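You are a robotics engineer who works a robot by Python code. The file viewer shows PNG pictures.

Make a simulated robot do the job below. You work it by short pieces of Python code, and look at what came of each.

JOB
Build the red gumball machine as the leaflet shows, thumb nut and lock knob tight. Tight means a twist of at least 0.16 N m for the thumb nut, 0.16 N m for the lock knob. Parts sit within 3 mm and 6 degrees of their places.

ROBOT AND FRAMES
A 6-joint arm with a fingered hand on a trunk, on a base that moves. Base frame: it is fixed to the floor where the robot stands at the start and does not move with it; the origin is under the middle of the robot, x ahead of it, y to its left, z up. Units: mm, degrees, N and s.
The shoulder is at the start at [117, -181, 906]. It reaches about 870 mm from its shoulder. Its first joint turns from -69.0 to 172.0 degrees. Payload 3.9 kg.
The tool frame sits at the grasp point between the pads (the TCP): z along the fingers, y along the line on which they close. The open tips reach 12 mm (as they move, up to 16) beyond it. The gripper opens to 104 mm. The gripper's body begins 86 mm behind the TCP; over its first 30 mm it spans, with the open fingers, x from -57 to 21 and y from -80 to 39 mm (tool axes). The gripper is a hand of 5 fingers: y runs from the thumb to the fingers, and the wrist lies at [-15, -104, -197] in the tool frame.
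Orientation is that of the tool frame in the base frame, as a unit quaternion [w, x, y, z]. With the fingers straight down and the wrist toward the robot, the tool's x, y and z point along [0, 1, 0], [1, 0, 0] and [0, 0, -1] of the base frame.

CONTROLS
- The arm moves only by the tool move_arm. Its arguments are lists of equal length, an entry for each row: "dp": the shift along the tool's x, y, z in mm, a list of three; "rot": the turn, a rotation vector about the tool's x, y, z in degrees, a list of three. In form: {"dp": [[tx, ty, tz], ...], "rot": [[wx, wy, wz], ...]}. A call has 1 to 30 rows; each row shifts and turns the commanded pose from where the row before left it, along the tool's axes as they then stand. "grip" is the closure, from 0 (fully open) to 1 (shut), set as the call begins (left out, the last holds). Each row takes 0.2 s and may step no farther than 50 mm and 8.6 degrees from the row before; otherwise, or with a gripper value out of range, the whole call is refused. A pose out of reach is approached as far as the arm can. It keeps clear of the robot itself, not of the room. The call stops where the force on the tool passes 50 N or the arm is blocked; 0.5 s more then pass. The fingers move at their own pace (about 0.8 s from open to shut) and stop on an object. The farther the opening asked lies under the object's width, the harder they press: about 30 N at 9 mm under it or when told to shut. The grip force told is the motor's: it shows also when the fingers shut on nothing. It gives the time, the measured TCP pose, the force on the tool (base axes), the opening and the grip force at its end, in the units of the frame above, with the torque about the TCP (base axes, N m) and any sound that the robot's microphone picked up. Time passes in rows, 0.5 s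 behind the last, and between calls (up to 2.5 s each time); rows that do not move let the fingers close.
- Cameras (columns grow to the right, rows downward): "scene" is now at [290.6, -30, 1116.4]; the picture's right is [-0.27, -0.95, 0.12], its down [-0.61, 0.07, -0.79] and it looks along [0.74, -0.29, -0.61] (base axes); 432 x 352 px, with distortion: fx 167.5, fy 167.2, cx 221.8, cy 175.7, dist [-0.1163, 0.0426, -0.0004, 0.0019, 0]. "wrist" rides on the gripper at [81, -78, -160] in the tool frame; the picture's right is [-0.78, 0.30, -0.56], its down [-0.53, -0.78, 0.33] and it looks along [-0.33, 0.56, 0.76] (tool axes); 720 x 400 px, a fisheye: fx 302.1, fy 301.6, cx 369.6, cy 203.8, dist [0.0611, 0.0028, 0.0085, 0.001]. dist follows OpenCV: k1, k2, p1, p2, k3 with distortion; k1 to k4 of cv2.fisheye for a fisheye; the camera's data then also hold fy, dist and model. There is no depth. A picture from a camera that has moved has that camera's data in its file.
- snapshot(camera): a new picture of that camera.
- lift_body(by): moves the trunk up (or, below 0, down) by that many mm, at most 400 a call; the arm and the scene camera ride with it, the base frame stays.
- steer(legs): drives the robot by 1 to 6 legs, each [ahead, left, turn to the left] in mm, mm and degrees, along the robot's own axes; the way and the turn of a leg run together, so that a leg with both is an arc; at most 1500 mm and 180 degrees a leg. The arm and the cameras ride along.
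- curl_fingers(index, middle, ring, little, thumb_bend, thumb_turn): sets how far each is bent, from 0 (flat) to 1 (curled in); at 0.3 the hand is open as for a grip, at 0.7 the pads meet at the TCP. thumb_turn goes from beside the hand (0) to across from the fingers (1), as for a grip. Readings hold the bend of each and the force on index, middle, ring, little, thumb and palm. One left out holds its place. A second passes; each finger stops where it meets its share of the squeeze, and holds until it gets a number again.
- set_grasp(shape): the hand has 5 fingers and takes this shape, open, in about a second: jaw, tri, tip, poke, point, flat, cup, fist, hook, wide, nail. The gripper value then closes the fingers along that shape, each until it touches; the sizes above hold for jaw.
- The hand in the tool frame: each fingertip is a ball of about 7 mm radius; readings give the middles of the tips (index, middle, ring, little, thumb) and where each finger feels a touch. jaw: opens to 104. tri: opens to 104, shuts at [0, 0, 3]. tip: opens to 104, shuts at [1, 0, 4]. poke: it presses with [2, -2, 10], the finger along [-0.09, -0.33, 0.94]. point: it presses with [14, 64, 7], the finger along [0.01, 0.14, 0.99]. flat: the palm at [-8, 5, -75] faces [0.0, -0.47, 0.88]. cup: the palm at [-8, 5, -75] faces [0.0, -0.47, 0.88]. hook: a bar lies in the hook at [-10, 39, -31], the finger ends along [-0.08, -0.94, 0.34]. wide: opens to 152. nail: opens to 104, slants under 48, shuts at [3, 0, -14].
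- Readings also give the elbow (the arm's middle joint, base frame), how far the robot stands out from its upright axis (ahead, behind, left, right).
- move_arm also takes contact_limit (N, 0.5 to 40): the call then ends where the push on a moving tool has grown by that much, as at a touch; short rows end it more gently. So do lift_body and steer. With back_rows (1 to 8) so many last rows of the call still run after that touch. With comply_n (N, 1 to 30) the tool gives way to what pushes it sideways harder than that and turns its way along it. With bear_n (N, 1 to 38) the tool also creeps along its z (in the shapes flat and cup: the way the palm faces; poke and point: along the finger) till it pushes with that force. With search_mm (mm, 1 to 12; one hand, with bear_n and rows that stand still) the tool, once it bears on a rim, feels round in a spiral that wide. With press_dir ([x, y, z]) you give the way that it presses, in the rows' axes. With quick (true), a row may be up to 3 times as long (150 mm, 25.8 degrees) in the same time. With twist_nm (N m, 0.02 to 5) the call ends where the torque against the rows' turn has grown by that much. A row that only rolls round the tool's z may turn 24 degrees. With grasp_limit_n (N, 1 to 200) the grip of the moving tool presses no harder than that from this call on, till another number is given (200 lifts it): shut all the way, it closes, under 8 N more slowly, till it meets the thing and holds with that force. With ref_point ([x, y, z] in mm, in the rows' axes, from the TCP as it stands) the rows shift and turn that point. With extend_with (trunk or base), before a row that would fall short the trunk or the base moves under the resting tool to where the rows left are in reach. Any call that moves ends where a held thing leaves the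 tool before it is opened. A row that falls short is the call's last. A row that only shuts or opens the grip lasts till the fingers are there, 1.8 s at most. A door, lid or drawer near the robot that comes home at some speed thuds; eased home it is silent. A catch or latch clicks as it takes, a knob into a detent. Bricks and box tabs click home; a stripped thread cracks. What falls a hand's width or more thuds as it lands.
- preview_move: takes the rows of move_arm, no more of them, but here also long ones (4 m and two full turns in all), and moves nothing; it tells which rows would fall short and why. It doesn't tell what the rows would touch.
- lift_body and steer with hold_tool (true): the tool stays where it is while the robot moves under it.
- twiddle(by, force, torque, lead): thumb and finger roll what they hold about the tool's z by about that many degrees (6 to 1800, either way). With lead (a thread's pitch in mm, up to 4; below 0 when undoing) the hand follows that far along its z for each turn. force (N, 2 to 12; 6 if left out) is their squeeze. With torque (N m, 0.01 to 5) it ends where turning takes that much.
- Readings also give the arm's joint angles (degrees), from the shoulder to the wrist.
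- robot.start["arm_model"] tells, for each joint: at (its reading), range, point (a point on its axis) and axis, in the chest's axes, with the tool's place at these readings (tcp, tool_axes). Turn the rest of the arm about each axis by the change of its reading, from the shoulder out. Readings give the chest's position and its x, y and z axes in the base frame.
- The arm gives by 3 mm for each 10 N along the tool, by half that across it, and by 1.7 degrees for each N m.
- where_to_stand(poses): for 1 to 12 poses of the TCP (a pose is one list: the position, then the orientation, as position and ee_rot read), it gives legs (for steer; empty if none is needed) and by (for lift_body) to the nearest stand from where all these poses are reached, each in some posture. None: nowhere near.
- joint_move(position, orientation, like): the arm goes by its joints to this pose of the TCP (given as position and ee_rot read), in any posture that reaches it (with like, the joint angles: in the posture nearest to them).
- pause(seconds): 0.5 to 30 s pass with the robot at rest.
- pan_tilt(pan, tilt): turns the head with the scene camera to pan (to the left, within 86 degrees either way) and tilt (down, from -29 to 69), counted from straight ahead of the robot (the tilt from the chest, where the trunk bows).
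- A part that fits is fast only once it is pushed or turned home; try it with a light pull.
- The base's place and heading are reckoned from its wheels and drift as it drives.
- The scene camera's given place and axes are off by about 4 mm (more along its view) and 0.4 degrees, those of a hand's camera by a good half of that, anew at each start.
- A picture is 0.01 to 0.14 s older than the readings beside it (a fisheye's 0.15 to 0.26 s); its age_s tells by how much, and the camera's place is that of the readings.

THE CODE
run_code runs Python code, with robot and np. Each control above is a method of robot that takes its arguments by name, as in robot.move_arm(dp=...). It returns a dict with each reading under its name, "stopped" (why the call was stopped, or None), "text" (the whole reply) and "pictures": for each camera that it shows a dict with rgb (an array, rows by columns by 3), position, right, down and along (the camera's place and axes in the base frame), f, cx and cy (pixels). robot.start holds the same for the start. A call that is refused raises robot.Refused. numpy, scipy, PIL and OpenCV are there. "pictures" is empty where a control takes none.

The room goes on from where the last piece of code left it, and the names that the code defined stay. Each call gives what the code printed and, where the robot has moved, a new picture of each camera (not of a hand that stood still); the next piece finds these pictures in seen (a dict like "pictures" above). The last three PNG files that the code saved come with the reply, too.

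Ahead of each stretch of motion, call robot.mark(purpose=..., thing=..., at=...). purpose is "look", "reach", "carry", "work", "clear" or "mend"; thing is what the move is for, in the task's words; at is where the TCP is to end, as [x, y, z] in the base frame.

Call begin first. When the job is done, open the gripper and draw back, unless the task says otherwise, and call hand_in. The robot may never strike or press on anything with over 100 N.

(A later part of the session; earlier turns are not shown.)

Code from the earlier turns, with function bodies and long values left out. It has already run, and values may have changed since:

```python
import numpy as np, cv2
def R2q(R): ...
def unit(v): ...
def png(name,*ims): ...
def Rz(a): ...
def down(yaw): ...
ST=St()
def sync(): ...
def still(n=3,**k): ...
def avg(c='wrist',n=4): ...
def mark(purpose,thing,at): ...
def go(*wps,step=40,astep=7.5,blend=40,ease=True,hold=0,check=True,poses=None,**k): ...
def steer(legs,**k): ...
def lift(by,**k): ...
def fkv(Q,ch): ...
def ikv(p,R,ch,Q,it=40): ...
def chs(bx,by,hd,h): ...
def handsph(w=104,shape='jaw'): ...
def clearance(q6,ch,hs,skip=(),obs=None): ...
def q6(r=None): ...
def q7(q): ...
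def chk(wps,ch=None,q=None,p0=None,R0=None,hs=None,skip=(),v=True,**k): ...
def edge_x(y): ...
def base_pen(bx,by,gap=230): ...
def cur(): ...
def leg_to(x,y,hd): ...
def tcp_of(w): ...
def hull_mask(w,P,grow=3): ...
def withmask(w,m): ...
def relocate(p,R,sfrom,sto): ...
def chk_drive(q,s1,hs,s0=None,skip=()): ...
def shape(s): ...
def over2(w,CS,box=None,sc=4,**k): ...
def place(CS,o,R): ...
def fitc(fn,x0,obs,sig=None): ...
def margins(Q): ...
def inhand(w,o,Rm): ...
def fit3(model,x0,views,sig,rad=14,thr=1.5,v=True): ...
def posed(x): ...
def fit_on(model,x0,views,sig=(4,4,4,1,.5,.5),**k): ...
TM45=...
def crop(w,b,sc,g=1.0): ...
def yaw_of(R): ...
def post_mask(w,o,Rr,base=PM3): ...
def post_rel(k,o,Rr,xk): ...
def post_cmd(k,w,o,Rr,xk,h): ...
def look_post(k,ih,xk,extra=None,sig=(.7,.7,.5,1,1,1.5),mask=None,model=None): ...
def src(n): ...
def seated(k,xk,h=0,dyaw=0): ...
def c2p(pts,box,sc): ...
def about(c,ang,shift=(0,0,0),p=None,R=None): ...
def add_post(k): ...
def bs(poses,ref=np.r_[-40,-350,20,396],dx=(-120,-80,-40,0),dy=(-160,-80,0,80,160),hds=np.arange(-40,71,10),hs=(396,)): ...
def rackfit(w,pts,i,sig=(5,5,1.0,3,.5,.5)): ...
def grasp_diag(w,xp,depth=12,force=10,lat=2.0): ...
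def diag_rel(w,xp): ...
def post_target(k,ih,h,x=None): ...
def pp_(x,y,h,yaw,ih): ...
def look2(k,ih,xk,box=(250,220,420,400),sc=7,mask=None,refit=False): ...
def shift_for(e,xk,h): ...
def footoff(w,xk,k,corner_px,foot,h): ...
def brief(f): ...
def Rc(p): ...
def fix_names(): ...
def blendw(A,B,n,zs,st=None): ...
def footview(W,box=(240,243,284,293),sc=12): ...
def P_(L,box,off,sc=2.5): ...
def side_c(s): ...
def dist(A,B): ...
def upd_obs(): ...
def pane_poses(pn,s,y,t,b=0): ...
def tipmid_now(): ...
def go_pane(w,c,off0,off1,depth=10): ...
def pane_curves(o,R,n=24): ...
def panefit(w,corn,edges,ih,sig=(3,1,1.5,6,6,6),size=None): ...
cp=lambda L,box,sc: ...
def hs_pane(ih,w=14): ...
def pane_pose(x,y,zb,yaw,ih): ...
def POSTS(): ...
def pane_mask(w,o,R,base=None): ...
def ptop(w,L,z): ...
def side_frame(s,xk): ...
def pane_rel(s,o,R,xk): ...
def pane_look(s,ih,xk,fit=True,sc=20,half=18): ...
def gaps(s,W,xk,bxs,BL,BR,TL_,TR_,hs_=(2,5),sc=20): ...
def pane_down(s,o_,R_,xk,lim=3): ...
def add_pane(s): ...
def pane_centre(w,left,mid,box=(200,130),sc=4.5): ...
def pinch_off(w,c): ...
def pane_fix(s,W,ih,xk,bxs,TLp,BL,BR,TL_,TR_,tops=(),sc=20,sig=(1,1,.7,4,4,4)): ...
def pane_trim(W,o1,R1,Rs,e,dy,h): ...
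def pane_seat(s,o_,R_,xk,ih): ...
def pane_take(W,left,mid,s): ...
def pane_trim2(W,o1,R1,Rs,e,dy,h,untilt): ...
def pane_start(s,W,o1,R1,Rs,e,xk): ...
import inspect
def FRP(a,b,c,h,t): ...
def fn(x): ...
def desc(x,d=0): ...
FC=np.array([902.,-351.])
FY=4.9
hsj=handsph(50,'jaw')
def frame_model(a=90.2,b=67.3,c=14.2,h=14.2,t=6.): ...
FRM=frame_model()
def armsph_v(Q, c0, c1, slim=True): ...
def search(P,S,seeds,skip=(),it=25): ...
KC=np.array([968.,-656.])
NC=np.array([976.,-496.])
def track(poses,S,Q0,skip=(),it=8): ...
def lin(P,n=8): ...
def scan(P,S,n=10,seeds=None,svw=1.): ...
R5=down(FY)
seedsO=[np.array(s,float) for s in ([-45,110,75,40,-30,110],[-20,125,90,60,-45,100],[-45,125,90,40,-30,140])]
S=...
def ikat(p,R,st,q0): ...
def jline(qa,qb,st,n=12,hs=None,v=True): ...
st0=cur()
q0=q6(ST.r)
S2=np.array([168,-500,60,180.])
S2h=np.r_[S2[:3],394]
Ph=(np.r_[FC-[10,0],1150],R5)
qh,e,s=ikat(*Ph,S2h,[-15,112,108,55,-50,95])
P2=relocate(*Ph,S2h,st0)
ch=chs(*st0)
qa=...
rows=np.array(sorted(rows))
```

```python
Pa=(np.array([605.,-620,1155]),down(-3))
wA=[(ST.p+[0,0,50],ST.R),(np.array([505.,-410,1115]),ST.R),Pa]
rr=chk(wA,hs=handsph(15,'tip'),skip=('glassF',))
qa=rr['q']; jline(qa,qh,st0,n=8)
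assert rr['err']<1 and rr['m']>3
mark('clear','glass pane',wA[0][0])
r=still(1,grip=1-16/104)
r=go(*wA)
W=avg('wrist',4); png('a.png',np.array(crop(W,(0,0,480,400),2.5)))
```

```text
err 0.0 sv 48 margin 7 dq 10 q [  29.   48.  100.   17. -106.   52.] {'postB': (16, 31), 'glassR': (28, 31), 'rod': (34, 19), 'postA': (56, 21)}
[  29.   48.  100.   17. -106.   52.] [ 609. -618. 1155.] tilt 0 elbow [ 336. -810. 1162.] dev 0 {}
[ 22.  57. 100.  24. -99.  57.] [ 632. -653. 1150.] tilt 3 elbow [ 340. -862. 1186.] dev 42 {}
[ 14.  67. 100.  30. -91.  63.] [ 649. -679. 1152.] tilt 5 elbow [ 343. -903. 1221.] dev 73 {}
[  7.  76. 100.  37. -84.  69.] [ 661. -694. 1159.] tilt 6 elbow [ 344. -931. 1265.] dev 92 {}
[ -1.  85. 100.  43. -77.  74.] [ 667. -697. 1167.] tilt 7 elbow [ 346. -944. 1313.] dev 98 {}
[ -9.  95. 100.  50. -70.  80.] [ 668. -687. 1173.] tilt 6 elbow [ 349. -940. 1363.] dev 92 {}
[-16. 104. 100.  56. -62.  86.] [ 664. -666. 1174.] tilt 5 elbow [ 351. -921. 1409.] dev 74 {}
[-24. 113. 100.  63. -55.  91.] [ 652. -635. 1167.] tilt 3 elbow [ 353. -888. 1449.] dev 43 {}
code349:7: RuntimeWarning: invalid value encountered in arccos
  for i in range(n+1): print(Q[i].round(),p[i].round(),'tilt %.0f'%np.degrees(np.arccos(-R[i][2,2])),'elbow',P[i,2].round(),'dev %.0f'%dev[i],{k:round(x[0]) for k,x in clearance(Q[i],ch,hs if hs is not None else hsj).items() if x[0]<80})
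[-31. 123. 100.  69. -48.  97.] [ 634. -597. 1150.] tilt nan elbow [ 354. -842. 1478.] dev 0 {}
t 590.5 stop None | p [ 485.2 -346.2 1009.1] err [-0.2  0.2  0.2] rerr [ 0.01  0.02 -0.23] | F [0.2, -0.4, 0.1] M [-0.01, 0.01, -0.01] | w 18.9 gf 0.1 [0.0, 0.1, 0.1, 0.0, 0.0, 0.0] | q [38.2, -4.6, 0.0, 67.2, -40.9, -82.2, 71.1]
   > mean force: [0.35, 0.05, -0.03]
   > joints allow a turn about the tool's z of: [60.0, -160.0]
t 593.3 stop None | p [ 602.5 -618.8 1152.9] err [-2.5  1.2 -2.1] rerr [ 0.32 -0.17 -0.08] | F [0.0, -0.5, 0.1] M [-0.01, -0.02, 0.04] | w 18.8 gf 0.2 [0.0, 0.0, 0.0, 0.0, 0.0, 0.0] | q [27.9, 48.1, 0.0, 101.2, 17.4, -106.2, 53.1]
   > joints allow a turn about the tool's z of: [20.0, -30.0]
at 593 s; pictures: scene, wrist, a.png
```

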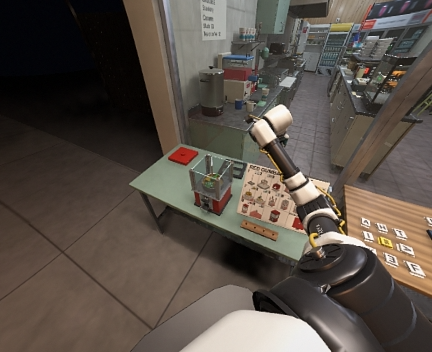

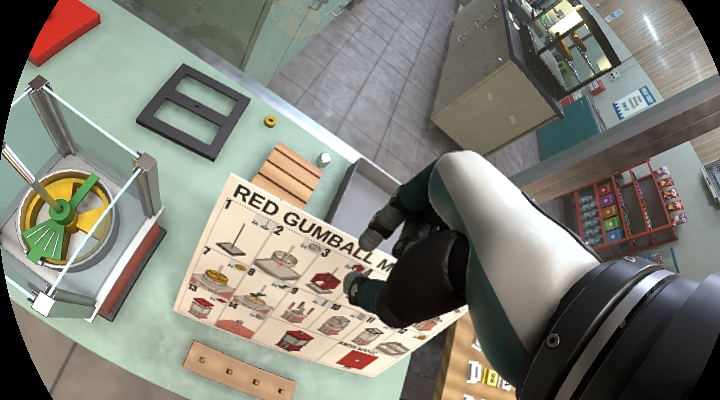

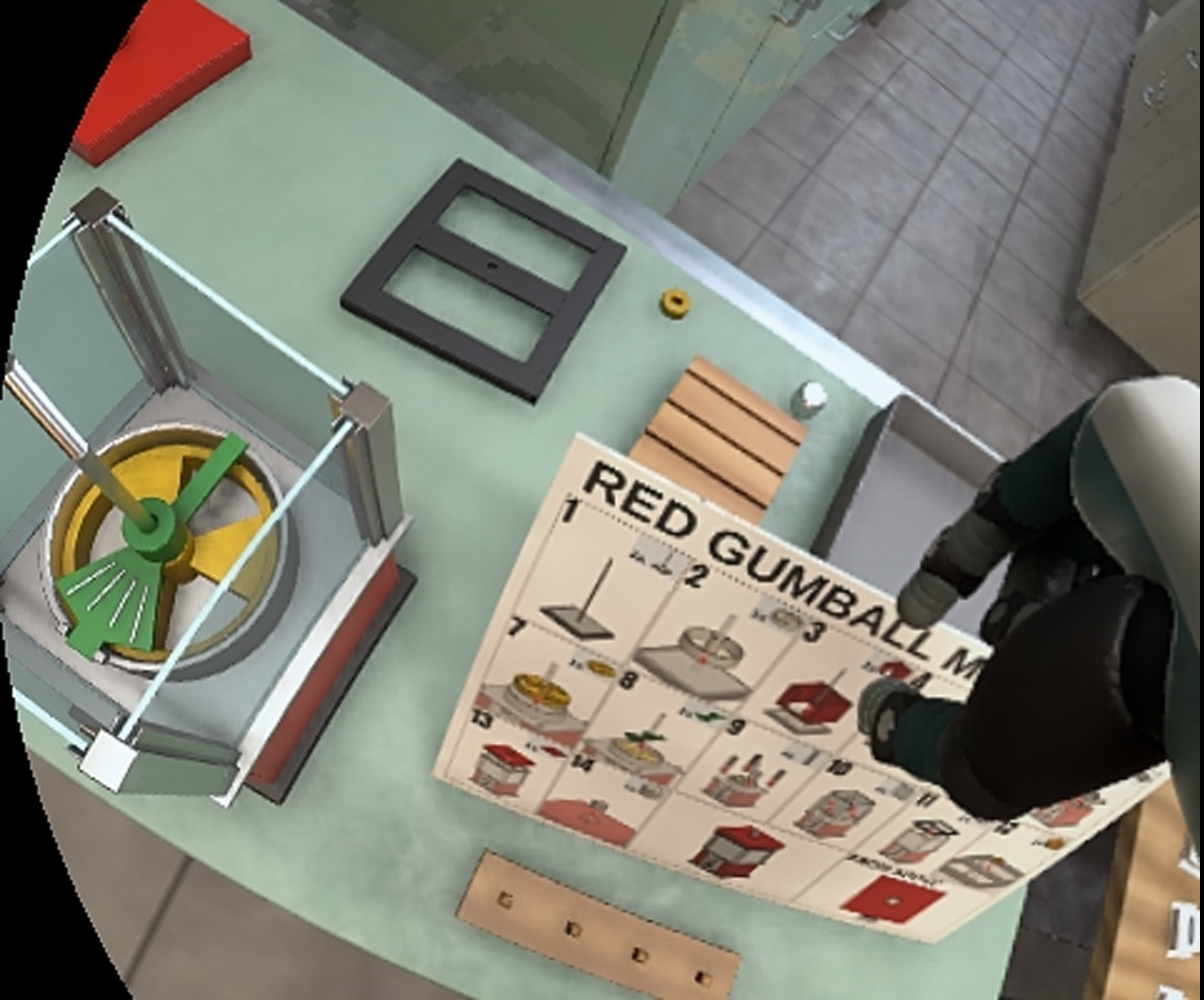

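```python
WQ1=W
xf6,CS=fit_on(FRM,np.array([*FC,753.2,FY]),[W],sig=(8,8,1,2,.3,.3)); print(xf6)
mark('reach','top frame',P2[0])
print(P2[0],R2q(P2[1]),q7(qh))
try:
    r=robot.joint_move(position=[float(v) for v in P2[0]],orientation=[float(v) for v in R2q(P2[1])],like=[float(v) for v in q7(qh)])
    print(r['text'])
except robot.Refused as e: print('refused',e)
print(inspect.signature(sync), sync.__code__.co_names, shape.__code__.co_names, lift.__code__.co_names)
```

```text
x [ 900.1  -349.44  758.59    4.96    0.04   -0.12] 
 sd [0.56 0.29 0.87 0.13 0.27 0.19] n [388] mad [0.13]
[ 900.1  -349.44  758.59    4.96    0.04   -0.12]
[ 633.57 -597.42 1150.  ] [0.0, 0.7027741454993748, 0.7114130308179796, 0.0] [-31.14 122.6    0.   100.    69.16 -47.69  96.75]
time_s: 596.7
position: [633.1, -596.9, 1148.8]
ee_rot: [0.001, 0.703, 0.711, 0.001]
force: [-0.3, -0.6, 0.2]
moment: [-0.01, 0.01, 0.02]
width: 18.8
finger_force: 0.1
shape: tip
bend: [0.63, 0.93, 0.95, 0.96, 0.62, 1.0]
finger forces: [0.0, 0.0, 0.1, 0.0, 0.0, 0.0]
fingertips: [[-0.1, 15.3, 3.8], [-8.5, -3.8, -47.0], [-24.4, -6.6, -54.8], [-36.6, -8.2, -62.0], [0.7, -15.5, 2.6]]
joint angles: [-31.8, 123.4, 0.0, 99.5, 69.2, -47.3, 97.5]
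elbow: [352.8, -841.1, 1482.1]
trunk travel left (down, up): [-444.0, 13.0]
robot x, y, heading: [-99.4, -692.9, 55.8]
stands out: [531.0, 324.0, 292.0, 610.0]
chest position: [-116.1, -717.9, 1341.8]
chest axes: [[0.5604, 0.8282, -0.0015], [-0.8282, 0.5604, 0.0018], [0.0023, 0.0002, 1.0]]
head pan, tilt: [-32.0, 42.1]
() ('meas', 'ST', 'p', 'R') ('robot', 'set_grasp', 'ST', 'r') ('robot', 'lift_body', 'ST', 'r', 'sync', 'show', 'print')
at 597 s; pictures: scene, wrist
```

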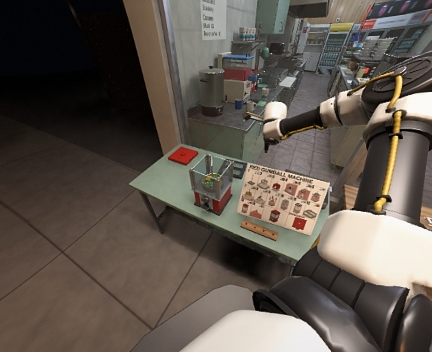

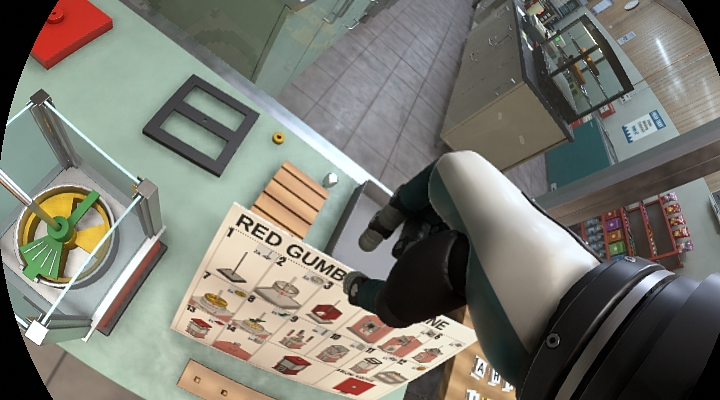

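```python
ST.r=r; sync(); WQ2=avg('wrist',6)
print(chk_drive(q6(ST.r),S2h,hsj))
mark('reach','top frame',Ph[0])
r=steer([leg_to(*S2[:3])])
shape('tri'); print(ST.r['fingertips'],ST.r['bend'],ST.r['width'])
WQ3=avg('wrist',6)
```

```text
drive {'leaflet': (136, 25), 'postD': (148, 37), 'glassR': (159, 37), 'glassK': (159, 37)} basepen 0
None
t 599.7 stop None | p [ 888.7 -355.1 1148.8] err [0. 0. 0.] rerr [0. 0. 0.] | F [-0.1, 0.4, 0.2] M [0.01, 0.01, 0.01] | w 18.8 gf 0.0 [0.0, 0.1, 0.0, 0.0, 0.1, 0.0] | q [-31.8, 123.4, 0.0, 99.6, 69.4, -47.2, 97.4]
   base [161.0, -506.1, 60.2] chest [149.2, -529.8, 1341.3] out [531.0, 325.0, 284.0, 610.0]
[[7.6, 55.5, 4.7], [-8.7, 54.7, 3.3], [-24.4, -6.6, -54.8], [-36.6, -8.2, -62.0], [-0.7, -57.9, 1.9]] [0.32, 0.34, 0.95, 0.96, 0.35, 0.98] 94.2
at 601 s; pictures: scene, wrist
```

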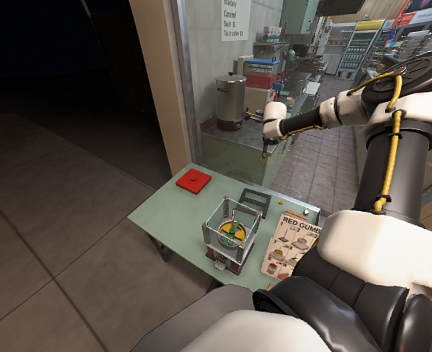

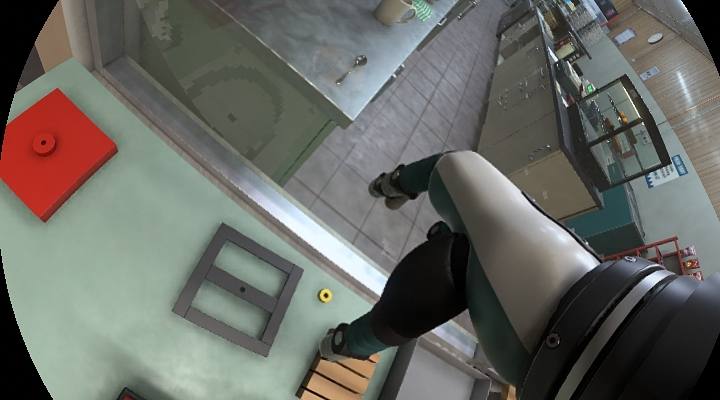

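```python
xf6,CS=fit_on(FRM,np.array([*FC,755,FY]),[WQ3],sig=(10,10,3,2,.3,.3)); print(xf6)
st=cur(); q=q6(ST.r)
for h in (330,260,180):
    s_=np.r_[st[:3],h]; q,e,sv=ikat(ST.p-[0,0,st[3]-h],ST.R,s_,q); c=clearance(q,chs(*s_),handsph(104,'jaw')); print(h,q.round(),round(e,1),round(sv),{k:round(v[0]) for k,v in c.items() if v[0]<130})
rr=chk([(np.r_[xf6[:2],753],down(xf6[3]))],ch=chs(*s_),q=q,p0=ST.p-[0,0,st[3]-180],R0=ST.R,hs=hsj,skip=('frame','table'))
assert rr['cl']>15
mark('reach','top frame',ST.p-[0,0,214])
r=lift(-214); print(cur())
WQ4=avg('wrist',6)
```

```text
x [ 900.08 -345.02  759.69    5.13    0.27    0.01] 
 sd [0.14 0.12 0.7  0.1  0.56 0.35] n [461] mad [0.18]
[ 900.08 -345.02  759.69    5.13    0.27    0.01]
330 [-32. 123.  99.  70. -47.  96.] 0.0 54 {}
260 [-27. 120. 101.  68. -50.  96.] 0.0 56 {}
180 [ -9. 109. 107.  62. -61.  91.] 0.0 48 {'leaflet': 113, 'postD': 118, 'glassK': 126}
err 0.0 sv 48 margin 15 dq 9 q [-51. 122.  92.  42. -32. 128.] {'leaflet': (41, 45), 'postD': (55, 46), 'glassK': (67, 46), 'glassR': (75, 45)}
t 604.4 stop None | p [ 888.2 -354.3  936.7] err [0. 0. 0.] rerr [0. 0. 0.] | F [-0.2, -0.4, 0.7] M [0.01, 0.0, -0.01] | w 103.8 gf 0.0 [0.1, 0.0, 0.0, 0.0, 0.1, 0.1] | q [-12.3, 110.6, 0.0, 106.6, 62.1, -59.8, 92.6]
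   chest [166.1, -497.9, 1126.2] [[0.4941, 0.8587, -0.1363], [-0.8666, 0.499, 0.002], [0.0697, 0.1171, 0.9907]] [-229.0, 228.0]
[ 161.  -506.2   60.2  179. ]
at 604 s; pictures: scene, wrist
```

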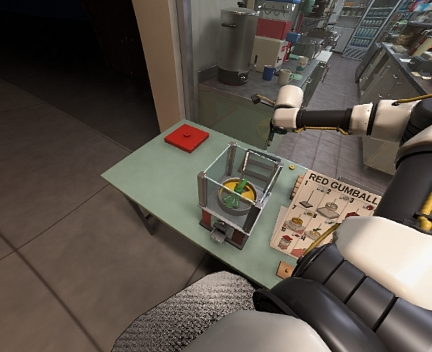

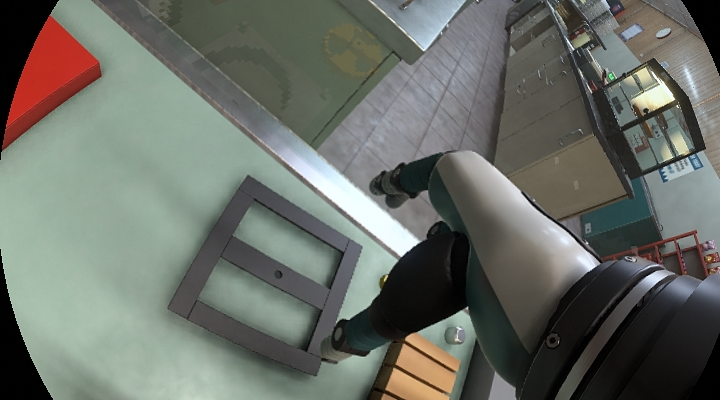

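```python
def fm(x,i): return place(frame_model(*x[4:9]),x[:3],Rz(x[3]))
M4=withmask(WQ4,hull_mask(WQ4,np.array([[0,0,0.]]),0)*0) if 0 else WQ4
def pmaskpoly(P):
    import cv2
    m=np.zeros((400,720),np.uint8); cv2.fillPoly(m,[np.array(P,np.int32)],1); return m.astype(bool)
print(type(TM45),np.shape(TM45),TM45.dtype,TM45[300,450],TM45[100,100])
x=fit3(fm,np.array([900,-345,757,5.,91,68,14.3,14.2,6]),[WQ3,withmask(WQ4,pmaskpoly([(315,330),(370,300),(430,150),(720,150),(720,400),(330,372)]))],sig=(5,5,6,2,3,3,2,2,2)); print(x)
png('a.png',over2(WQ4,fm(x,0),(150,160,400,390),5))
```

```text
<class 'numpy.ndarray'> (400, 720) uint8 1 0
x [ 900.92 -345.84  759.06    5.17   89.91   67.44   14.47   14.93   -0.1 ] 
 sd [0.23 0.16 0.85 0.06 0.22 0.17 0.09 2.4  0.32] n [377, 447] mad [0.27, 0.17]
[ 900.92 -345.84  759.06    5.17   89.91   67.44   14.47   14.93   -0.1 ]
box (150, 160, 400, 390) sc 5
at 604 s; pictures: a.png
```

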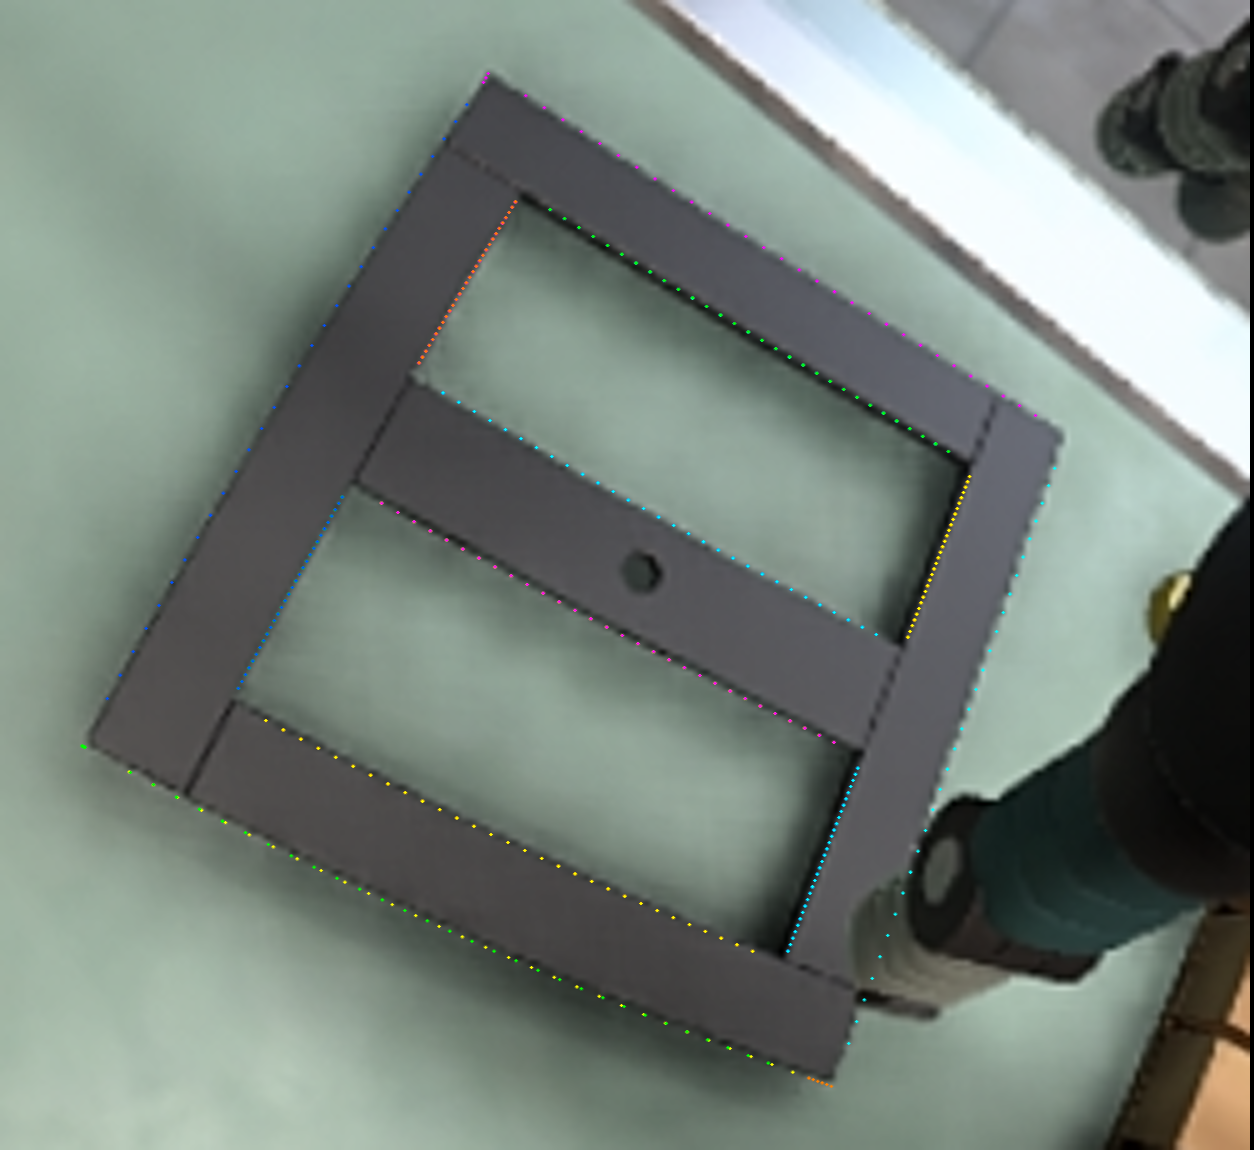

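```python
FC=x[:2].copy(); FY=x[3]; R5=down(FY)
pg=(np.r_[FC,790]-R5@[0.5,-0.8,0],R5)
rr=chk([pg],hs=hsj,skip=('frame','table'))
mark('reach','top frame',pg[0])
r=go(pg,grip=1-52/104,step=25,hold=2); print(r['fingertips'])
WQ5=avg('wrist',8)
png('a.png',over2(WQ5,fm(np.r_[x[:7],14.2,6],0),(130,90,500,400),3.6))
```

```text
err 0.0 sv 51 margin 21 dq 9 q [-45. 121.  95.  47. -35. 119.] {'leaflet': (56, 45), 'postD': (64, 46), 'glassK': (75, 46), 'glassR': (83, 46)}
t 606.3 stop None | p [ 902.3 -348.9  789.8] err [ 0.53 -2.64 -0.2 ] rerr [-0.09  0.24  0.1 ] | F [-0.9, 0.6, 0.6] M [-0.02, 0.0, 0.01] | w 51.4 gf 0.0 [0.0, 0.0, 0.1, 0.1, 0.1, 0.0] | q [-45.0, 120.2, 0.0, 95.4, 47.0, -35.7, 119.4]
   > mean force: [-0.02, 0.01, -0.24]
   > joints allow a turn about the tool's z of: [50.0, -40.0]
[[9.6, 33.2, 4.3], [-9.2, 32.0, 4.1], [-24.4, -6.6, -54.8], [-35.8, -8.2, -62.6], [-0.4, -34.0, 2.3]]
box (130, 90, 500, 400) sc 3.6
at 606 s; pictures: scene, wrist, a.png
```

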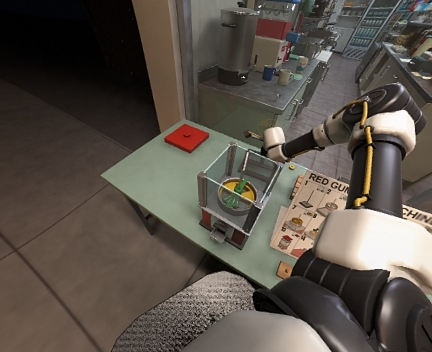

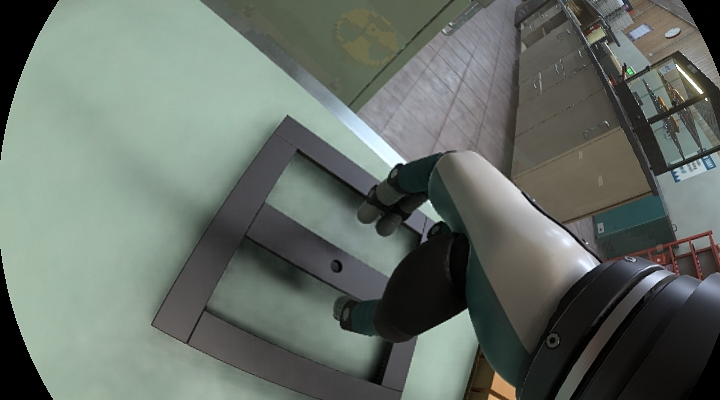

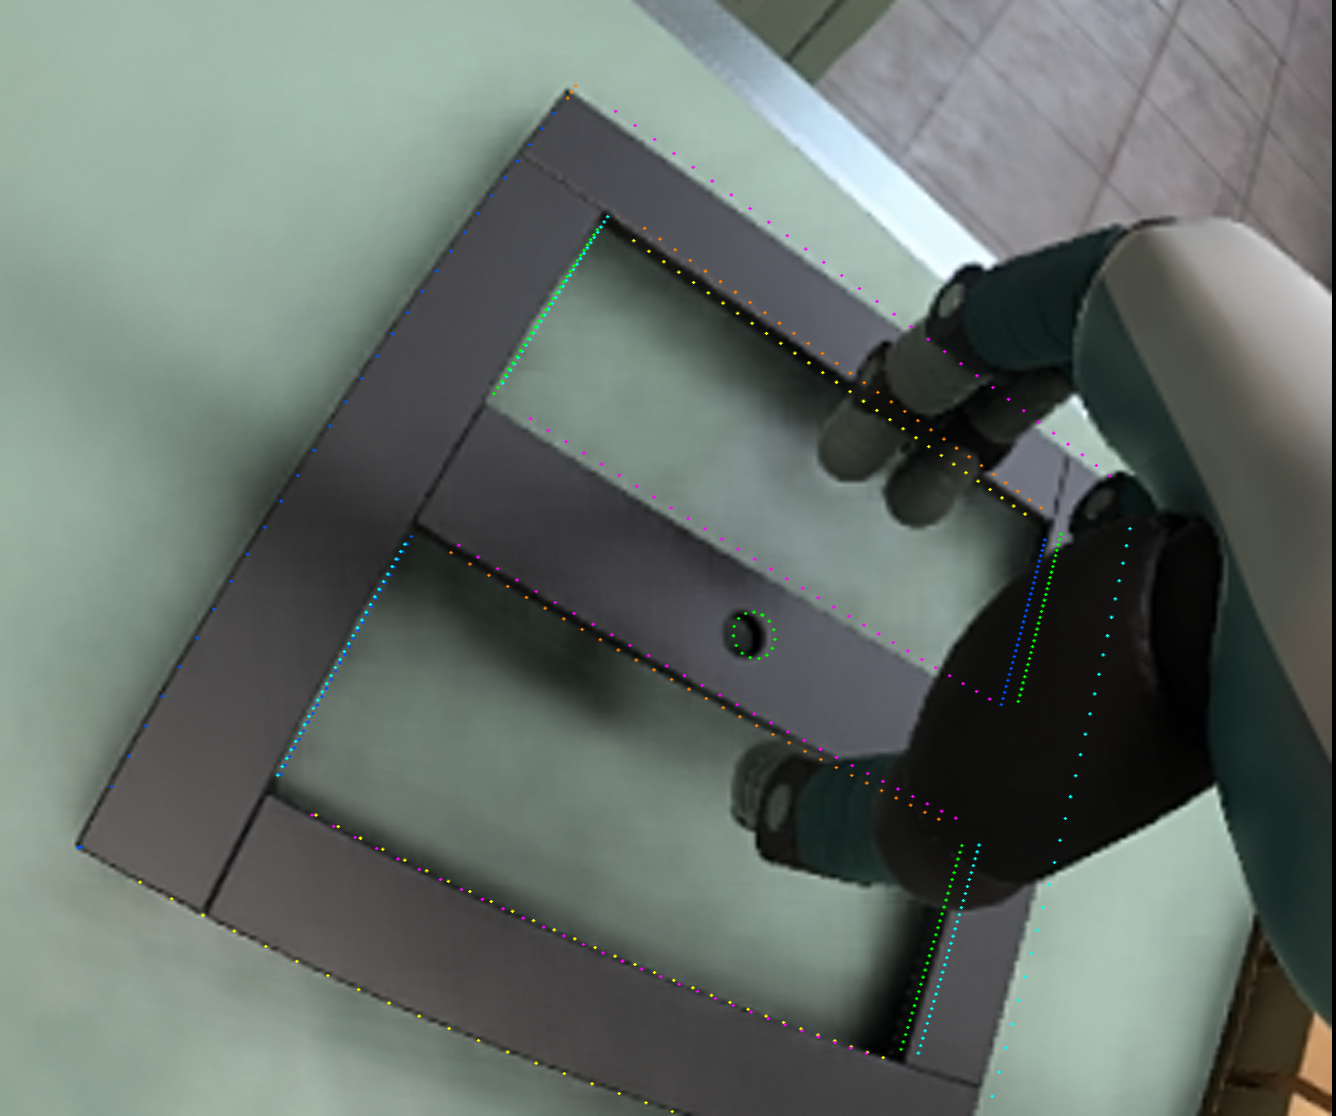

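```python
def FRP(a,b,c,h,t):
    return {'FL':(a,a,0),'FR':(a,-a,0),'NR':(-a,-a,0),'NL':(-a,a,0),'FRb':(a,-a,-h),'NRb':(-a,-a,-h),'FLb':(a,a,-h),'NLb':(-a,a,-h),
            'iFL':(b,b,0),'iFR':(b,-b,0),'iNR':(-b,-b,0),'iNL':(-b,b,0),'bFL':(c,b,0),'bFR':(c,-b,0),'bNR':(-c,-b,0),'bNL':(-c,b,0),'H':(0,0,0),'iFLb':(b,b,-t),
            'sNR':(-b,-a,0),'sNL':(-a,b,0),'sFL':(b,a,0),'sFR':(a,-b,0)}
p5=c2p({'FL':(568,90),'NL':(77,847),'iFL':(607,214),'iFR':(1049,521),'iNL':(273,793),'iNR':(907,1061),'bFL':(487,401),'bNL':(415,523),'H':(745,634),'sNR':(978,1084),'sNL':(206,911),'sFL':(523,153),'sFR':(1068,458)},(130,90),3.6)
p4=c2p({'FL':(488,72),'FR':(1063,435),'NR':(833,1083),'NL':(86,743),'iFL':(521,193),'iFR':(970,463),'iNR':(785,957),'iNL':(234,701),'bFL':(412,378),'bNL':(353,481),'bFR':(904,646),'bNR':(864,751),'H':(642,572)},(150,160),5)
def fn(x): return {k:x[:3]+Rz(x[3])@np.array(v) for k,v in FRP(*x[4:7],14,6).items()}
x2=fitc(fn,np.array([901,-346,755,5,90,67,14.]),[(WQ5,p5),(WQ4,p4)],[30,30,30,10,10,10,10])
for w,p in ((WQ5,p5),(WQ4,p4)):
    fitc(lambda x:fn(np.r_[x,x2[4:]]),x2[:4],[(w,p)],[30,30,30,10])
    fitc(lambda x:fn(np.r_[x,x2[4:]*90/x2[4]]),x2[:4],[(w,p)],[30,30,30,10])
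png('a.png',over2(WQ5,fm(np.r_[x2,14.2,6],0),(230,190,400,330),8))
```

```text
corners x [ 903.68 -347.32  750.23    5.39   92.03   69.07   14.42] res 1.6
corners x [ 903.46 -347.16  750.5     5.38] res 1.2
corners x [ 901.55 -345.57  754.86    5.38] res 1.2
corners x [ 904.22 -347.72  749.1     5.36] res 0.6
corners x [ 902.03 -346.25  756.78    5.36] res 0.6
box (230, 190, 400, 330) sc 8
at 606 s; pictures: a.png
```

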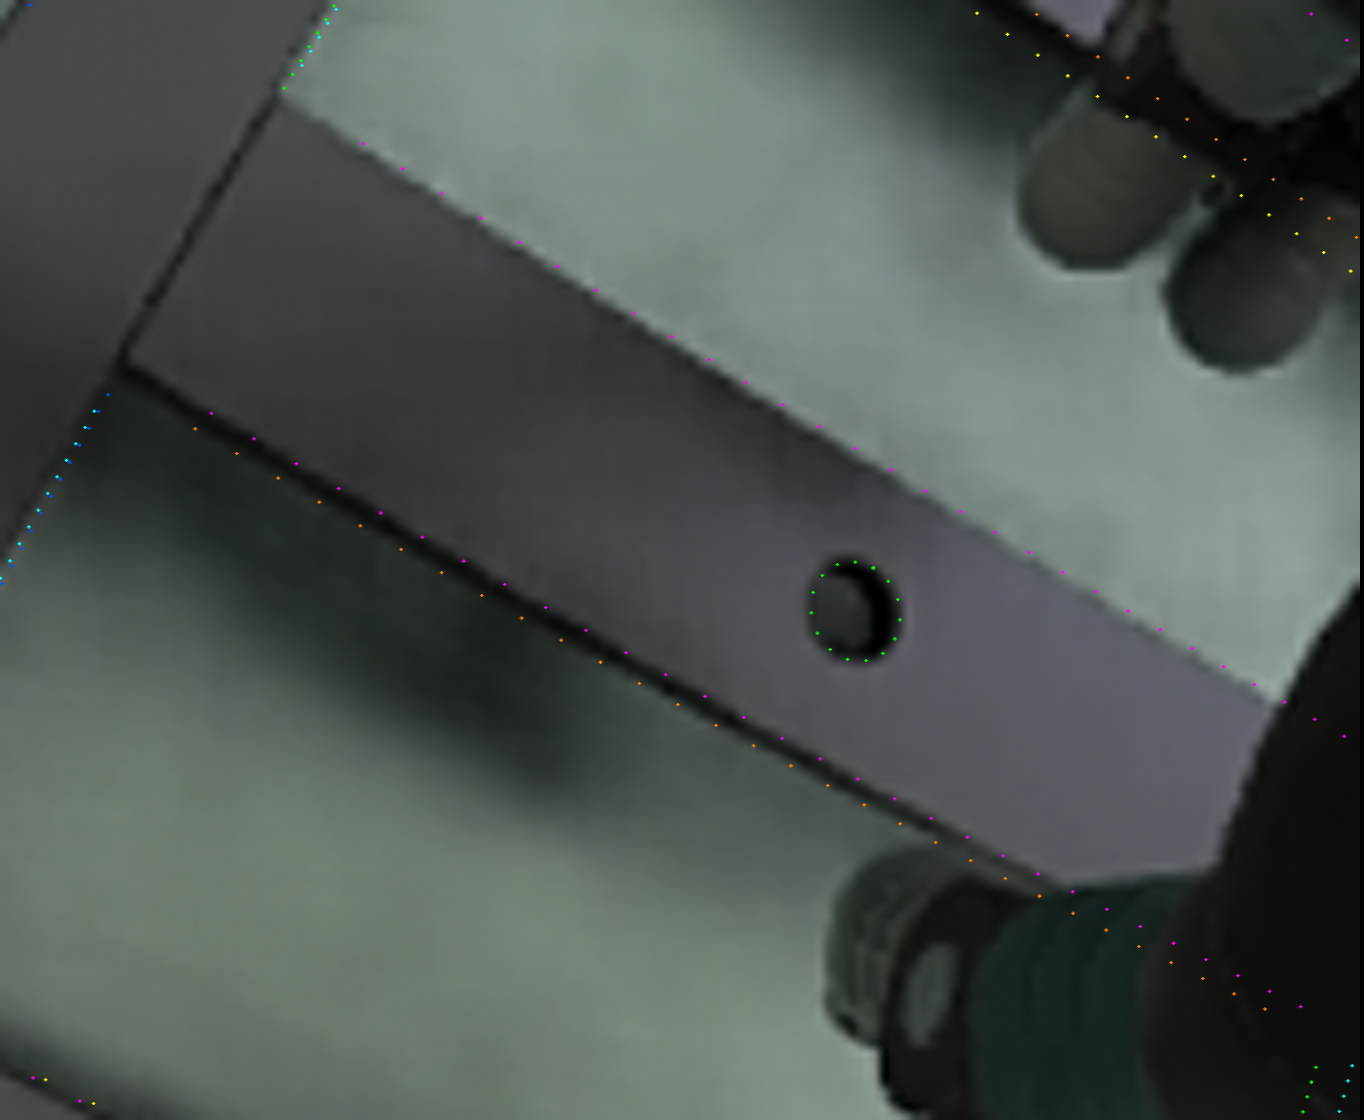

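```python
FRM=frame_model(92,69,14.4,12,5.5)
oF=np.array([903.5,-347.2,750.4]); RF=Rz(5.38)
p,R=tcp_of(WQ5); tgt=np.r_[oF[:2],749.6]-down(5.38)@[0.0,-0.8,0]; cmd=ST.p+(tgt-p); print(tgt,cmd)
Rcmd=down(5.38)@R.T@ST.R
mark('reach','top frame',tgt)
r=go((cmd+[0,0,14],Rcmd),(cmd,Rcmd),step=6,blend=4,contact_limit=2.5,hold=1)
W=avg('wrist',6); x=np.r_[oF,5.38]
TRM=pmaskpoly([(325,290),(345,290),(372,300),(385,262),(352,225),(352,190),(385,160),(440,145),(720,145),(720,400),(470,400),(465,315),(400,350),(325,335)]).astype(np.uint8)
xx,CS=fit_on(FRM,x,[withmask(W,TRM)],sig=(3,3,3,1,1,1)); p,R=tcp_of(W); print(inhand(W,*posed(xx))[0],r['fingertips'])
png('a.png',over2(W,CS,(130,60,500,400),3.6))
```

```text
[ 904.3  -347.12  749.6 ] [ 904.18 -345.01  751.43]
t 608.8 stop stopped in row 9: the force on the tool changed by as much as was asked; the commanded pose now lies on the row's line, as far along as the tool got | p [ 904.6 -346.3  751.5] err [ 0.42 -1.29  0.07] rerr [-0.18  0.32  0.09] | F [0.5, -0.3, -0.2] M [0.02, 0.0, 0.01] | w 52.1 gf 0.0 [0.1, 0.2, 0.0, 0.1, 0.1, 0.0] | q [-54.1, 124.1, 0.0, 90.3, 42.0, -30.1, 129.4]
   > joints allow a turn about the tool's z of: [50.0, -30.0]
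   > stopped in row 9: the force on the tool changed by as much as was asked; the commanded pose now lies on the row's line, as far along as the tool got
x [ 902.78 -346.98  753.09    5.36    0.61    0.78] 
 sd [0.07 0.06 0.13 0.06 0.15 0.17] n [231] mad [0.2]
[-0.19 -1.91 -1.31] [[9.6, 33.2, 4.3], [-9.2, 32.0, 4.1], [-25.4, -6.7, -56.6], [-35.8, -8.2, -62.6], [-0.4, -34.0, 2.3]]
box (130, 60, 500, 400) sc 3.6
at 609 s; pictures: scene, wrist, a.png
```

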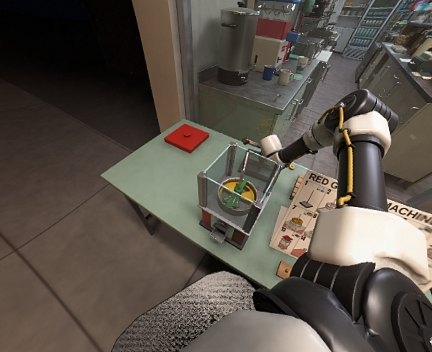

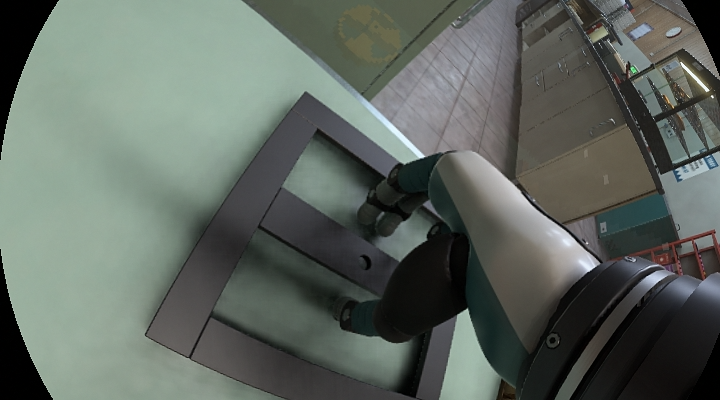

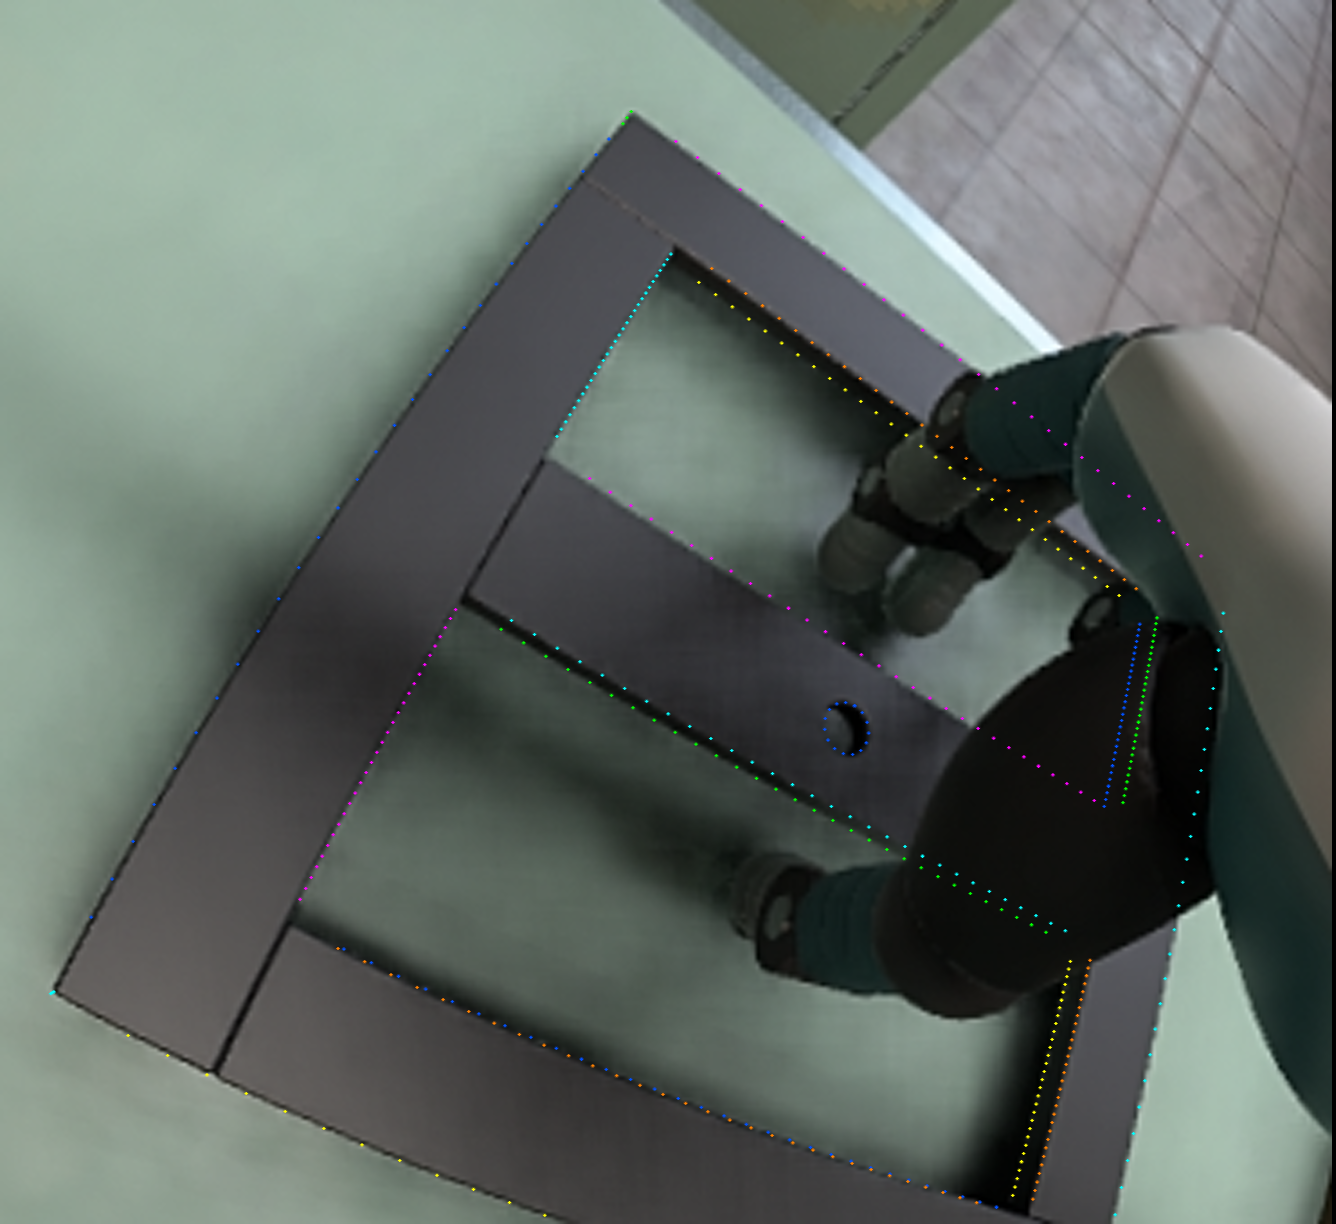

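```python
mark('reach','top frame',ST.p+[-0.8,0,1])
r=go((ST.p+[-0.8,0,1.0],ST.R),grip=1,grasp_limit_n=20,hold=5)
print(r['fingertips'],r['touch'])
```

```text
t 611.3 stop None | p [ 905.3 -346.1  754.4] err [1.5 0.2 1.9] rerr [ 0.08  0.08 -0.08] | F [-0.1, 0.5, -0.9] M [0.01, -0.03, -0.01] | w 12.3 gf 20.0 [10.6, 3.9, 0.0, 0.0, 14.7, 0.0] | q [-53.4, 123.7, 0.0, 90.7, 42.2, -30.5, 128.9]
   > mean force: [0.06, 0.0, 0.05]
   > touch: [[9.3, 15.9, -12.1], [-9.5, 16.6, -11.9], -, -, [0.0, -10.1, -18.0]]
   > joints allow a turn about the tool's z of: [50.0, -30.0]
[[7.9, 9.3, 3.0], [-8.8, 5.3, 0.3], [-25.1, -6.0, -64.2], [-36.7, -5.6, -69.6], [0.1, -6.0, -0.7]] [[9.3, 15.9, -12.1], [-9.5, 16.6, -11.9], None, None, [0.0, -10.1, -18.0]]
at 611 s; pictures: scene, wrist
```

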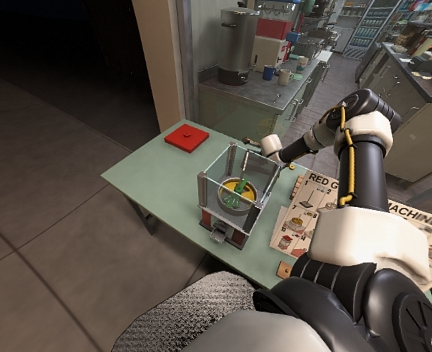

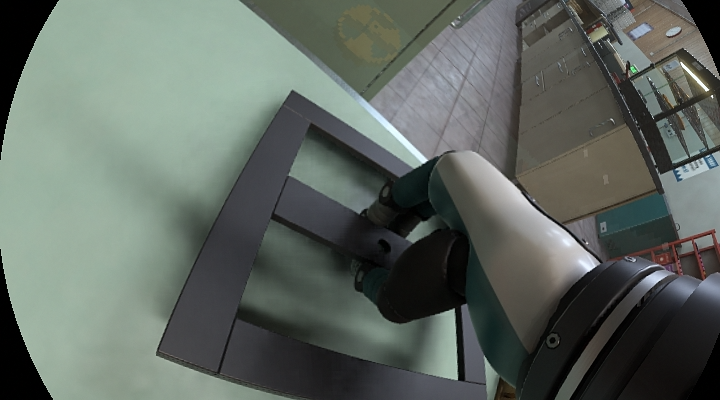

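```python
W=avg('wrist',8); WQ6=W
png('a.png',np.array(crop(W,(130,60,500,400),3.6)))
```

```text
at 611 s; pictures: a.png
```

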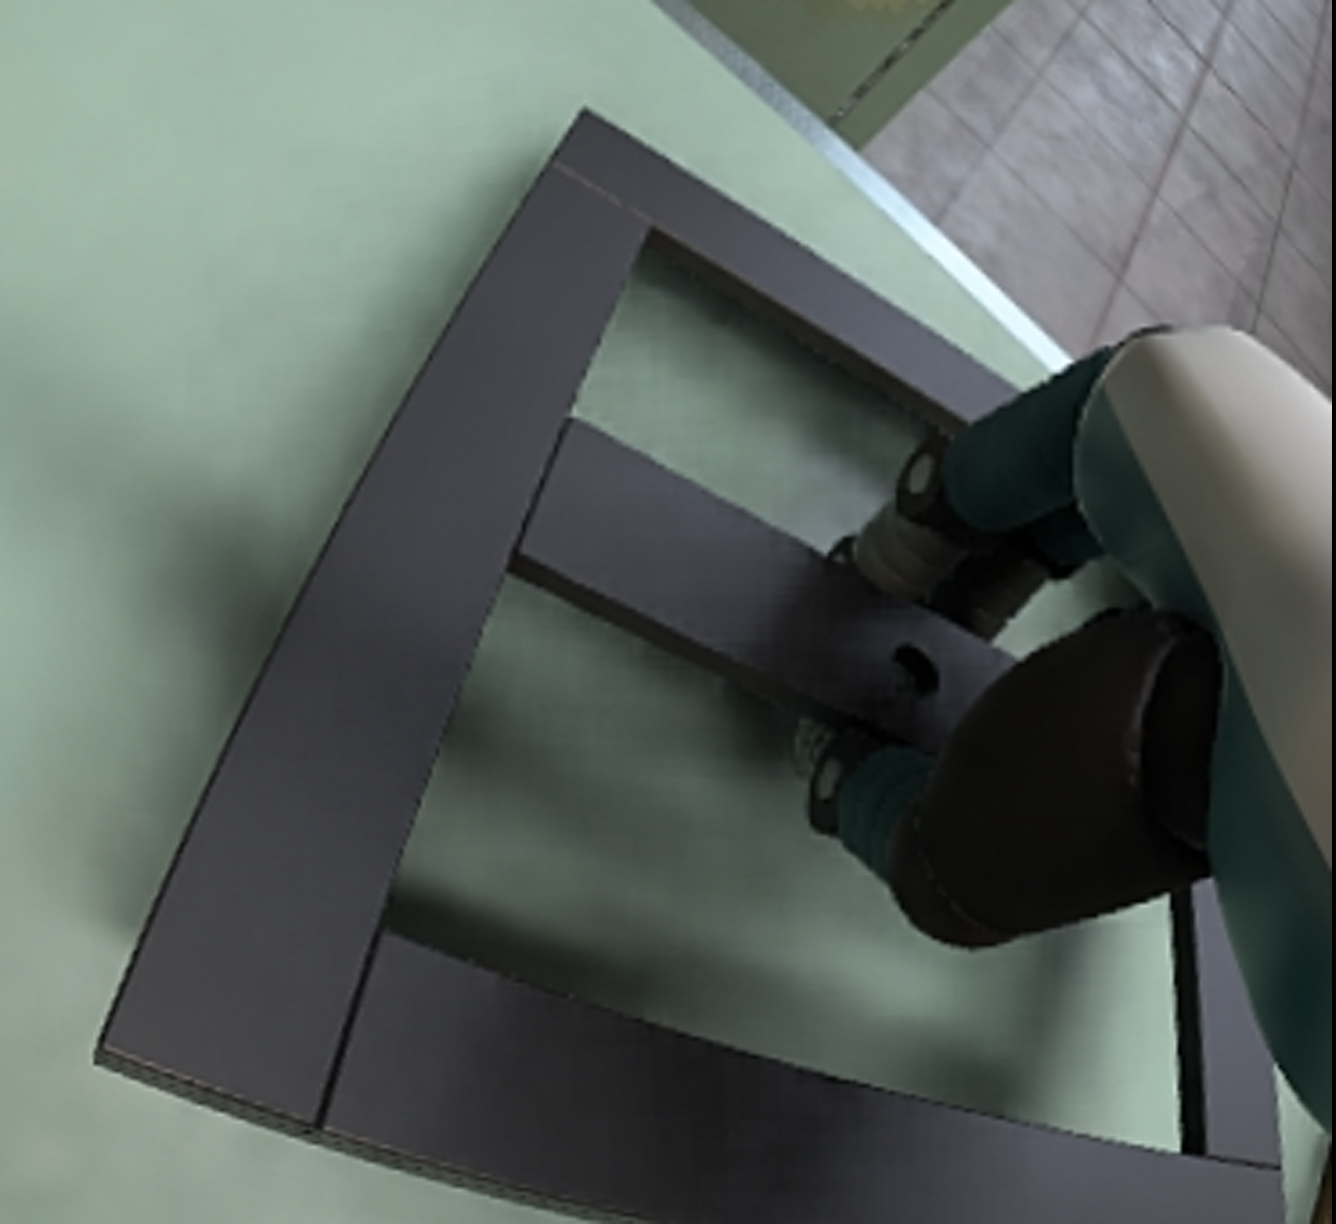

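```python
p6=c2p({'FL':(585,108),'NL':(101,1043),'iFL':(651,228),'iNL':(388,928),'iNR':(1207,1157),'bFL':(571,416),'bNL':(518,550),'sNR':(1281,1166),'sNL':(321,1125),'sFL':(553,158),'H':(914,672)},(130,60),3.6)
def fn6(x): o,R=posed(x); return {k:o+R@np.array(v) for k,v in FRP(92,69,14.4,12,5.5).items()}
x6=fitc(fn6,np.array([902,-347,768,5,0,12.]),[(W,p6)],[30,30,30,10,20,20]); o,R=posed(x6)
print(inhand(W,o,R)); print({k:v.round(1).tolist() for k,v in fn6(x6).items() if k in('FL','FR','NL','NR','FLb','FRb','NLb','NRb')})
png('a.png',over2(W,place(FRM,o,R),(230,150,430,330),7))
```

```text
corners x [ 909.62 -346.05  771.69   10.63   -2.04   13.39] res 1.5
(array([ -0.44,   5.54, -18.08]), array([[ 0.09,  1.  ,  0.02],
       [ 0.97, -0.09,  0.23],
       [ 0.23, -0.01, -0.97]]))
{'FL': [980.6, -239.0, 750.9], 'FR': [1014.4, -419.9, 749.4], 'NR': [838.6, -453.1, 792.5], 'NL': [804.8, -272.2, 794.0], 'FRb': [1011.6, -420.3, 737.7], 'NRb': [835.8, -453.5, 780.8], 'FLb': [977.8, -239.5, 739.2], 'NLb': [802.1, -272.6, 782.3]}
box (230, 150, 430, 330) sc 7
at 611 s; pictures: a.png
```

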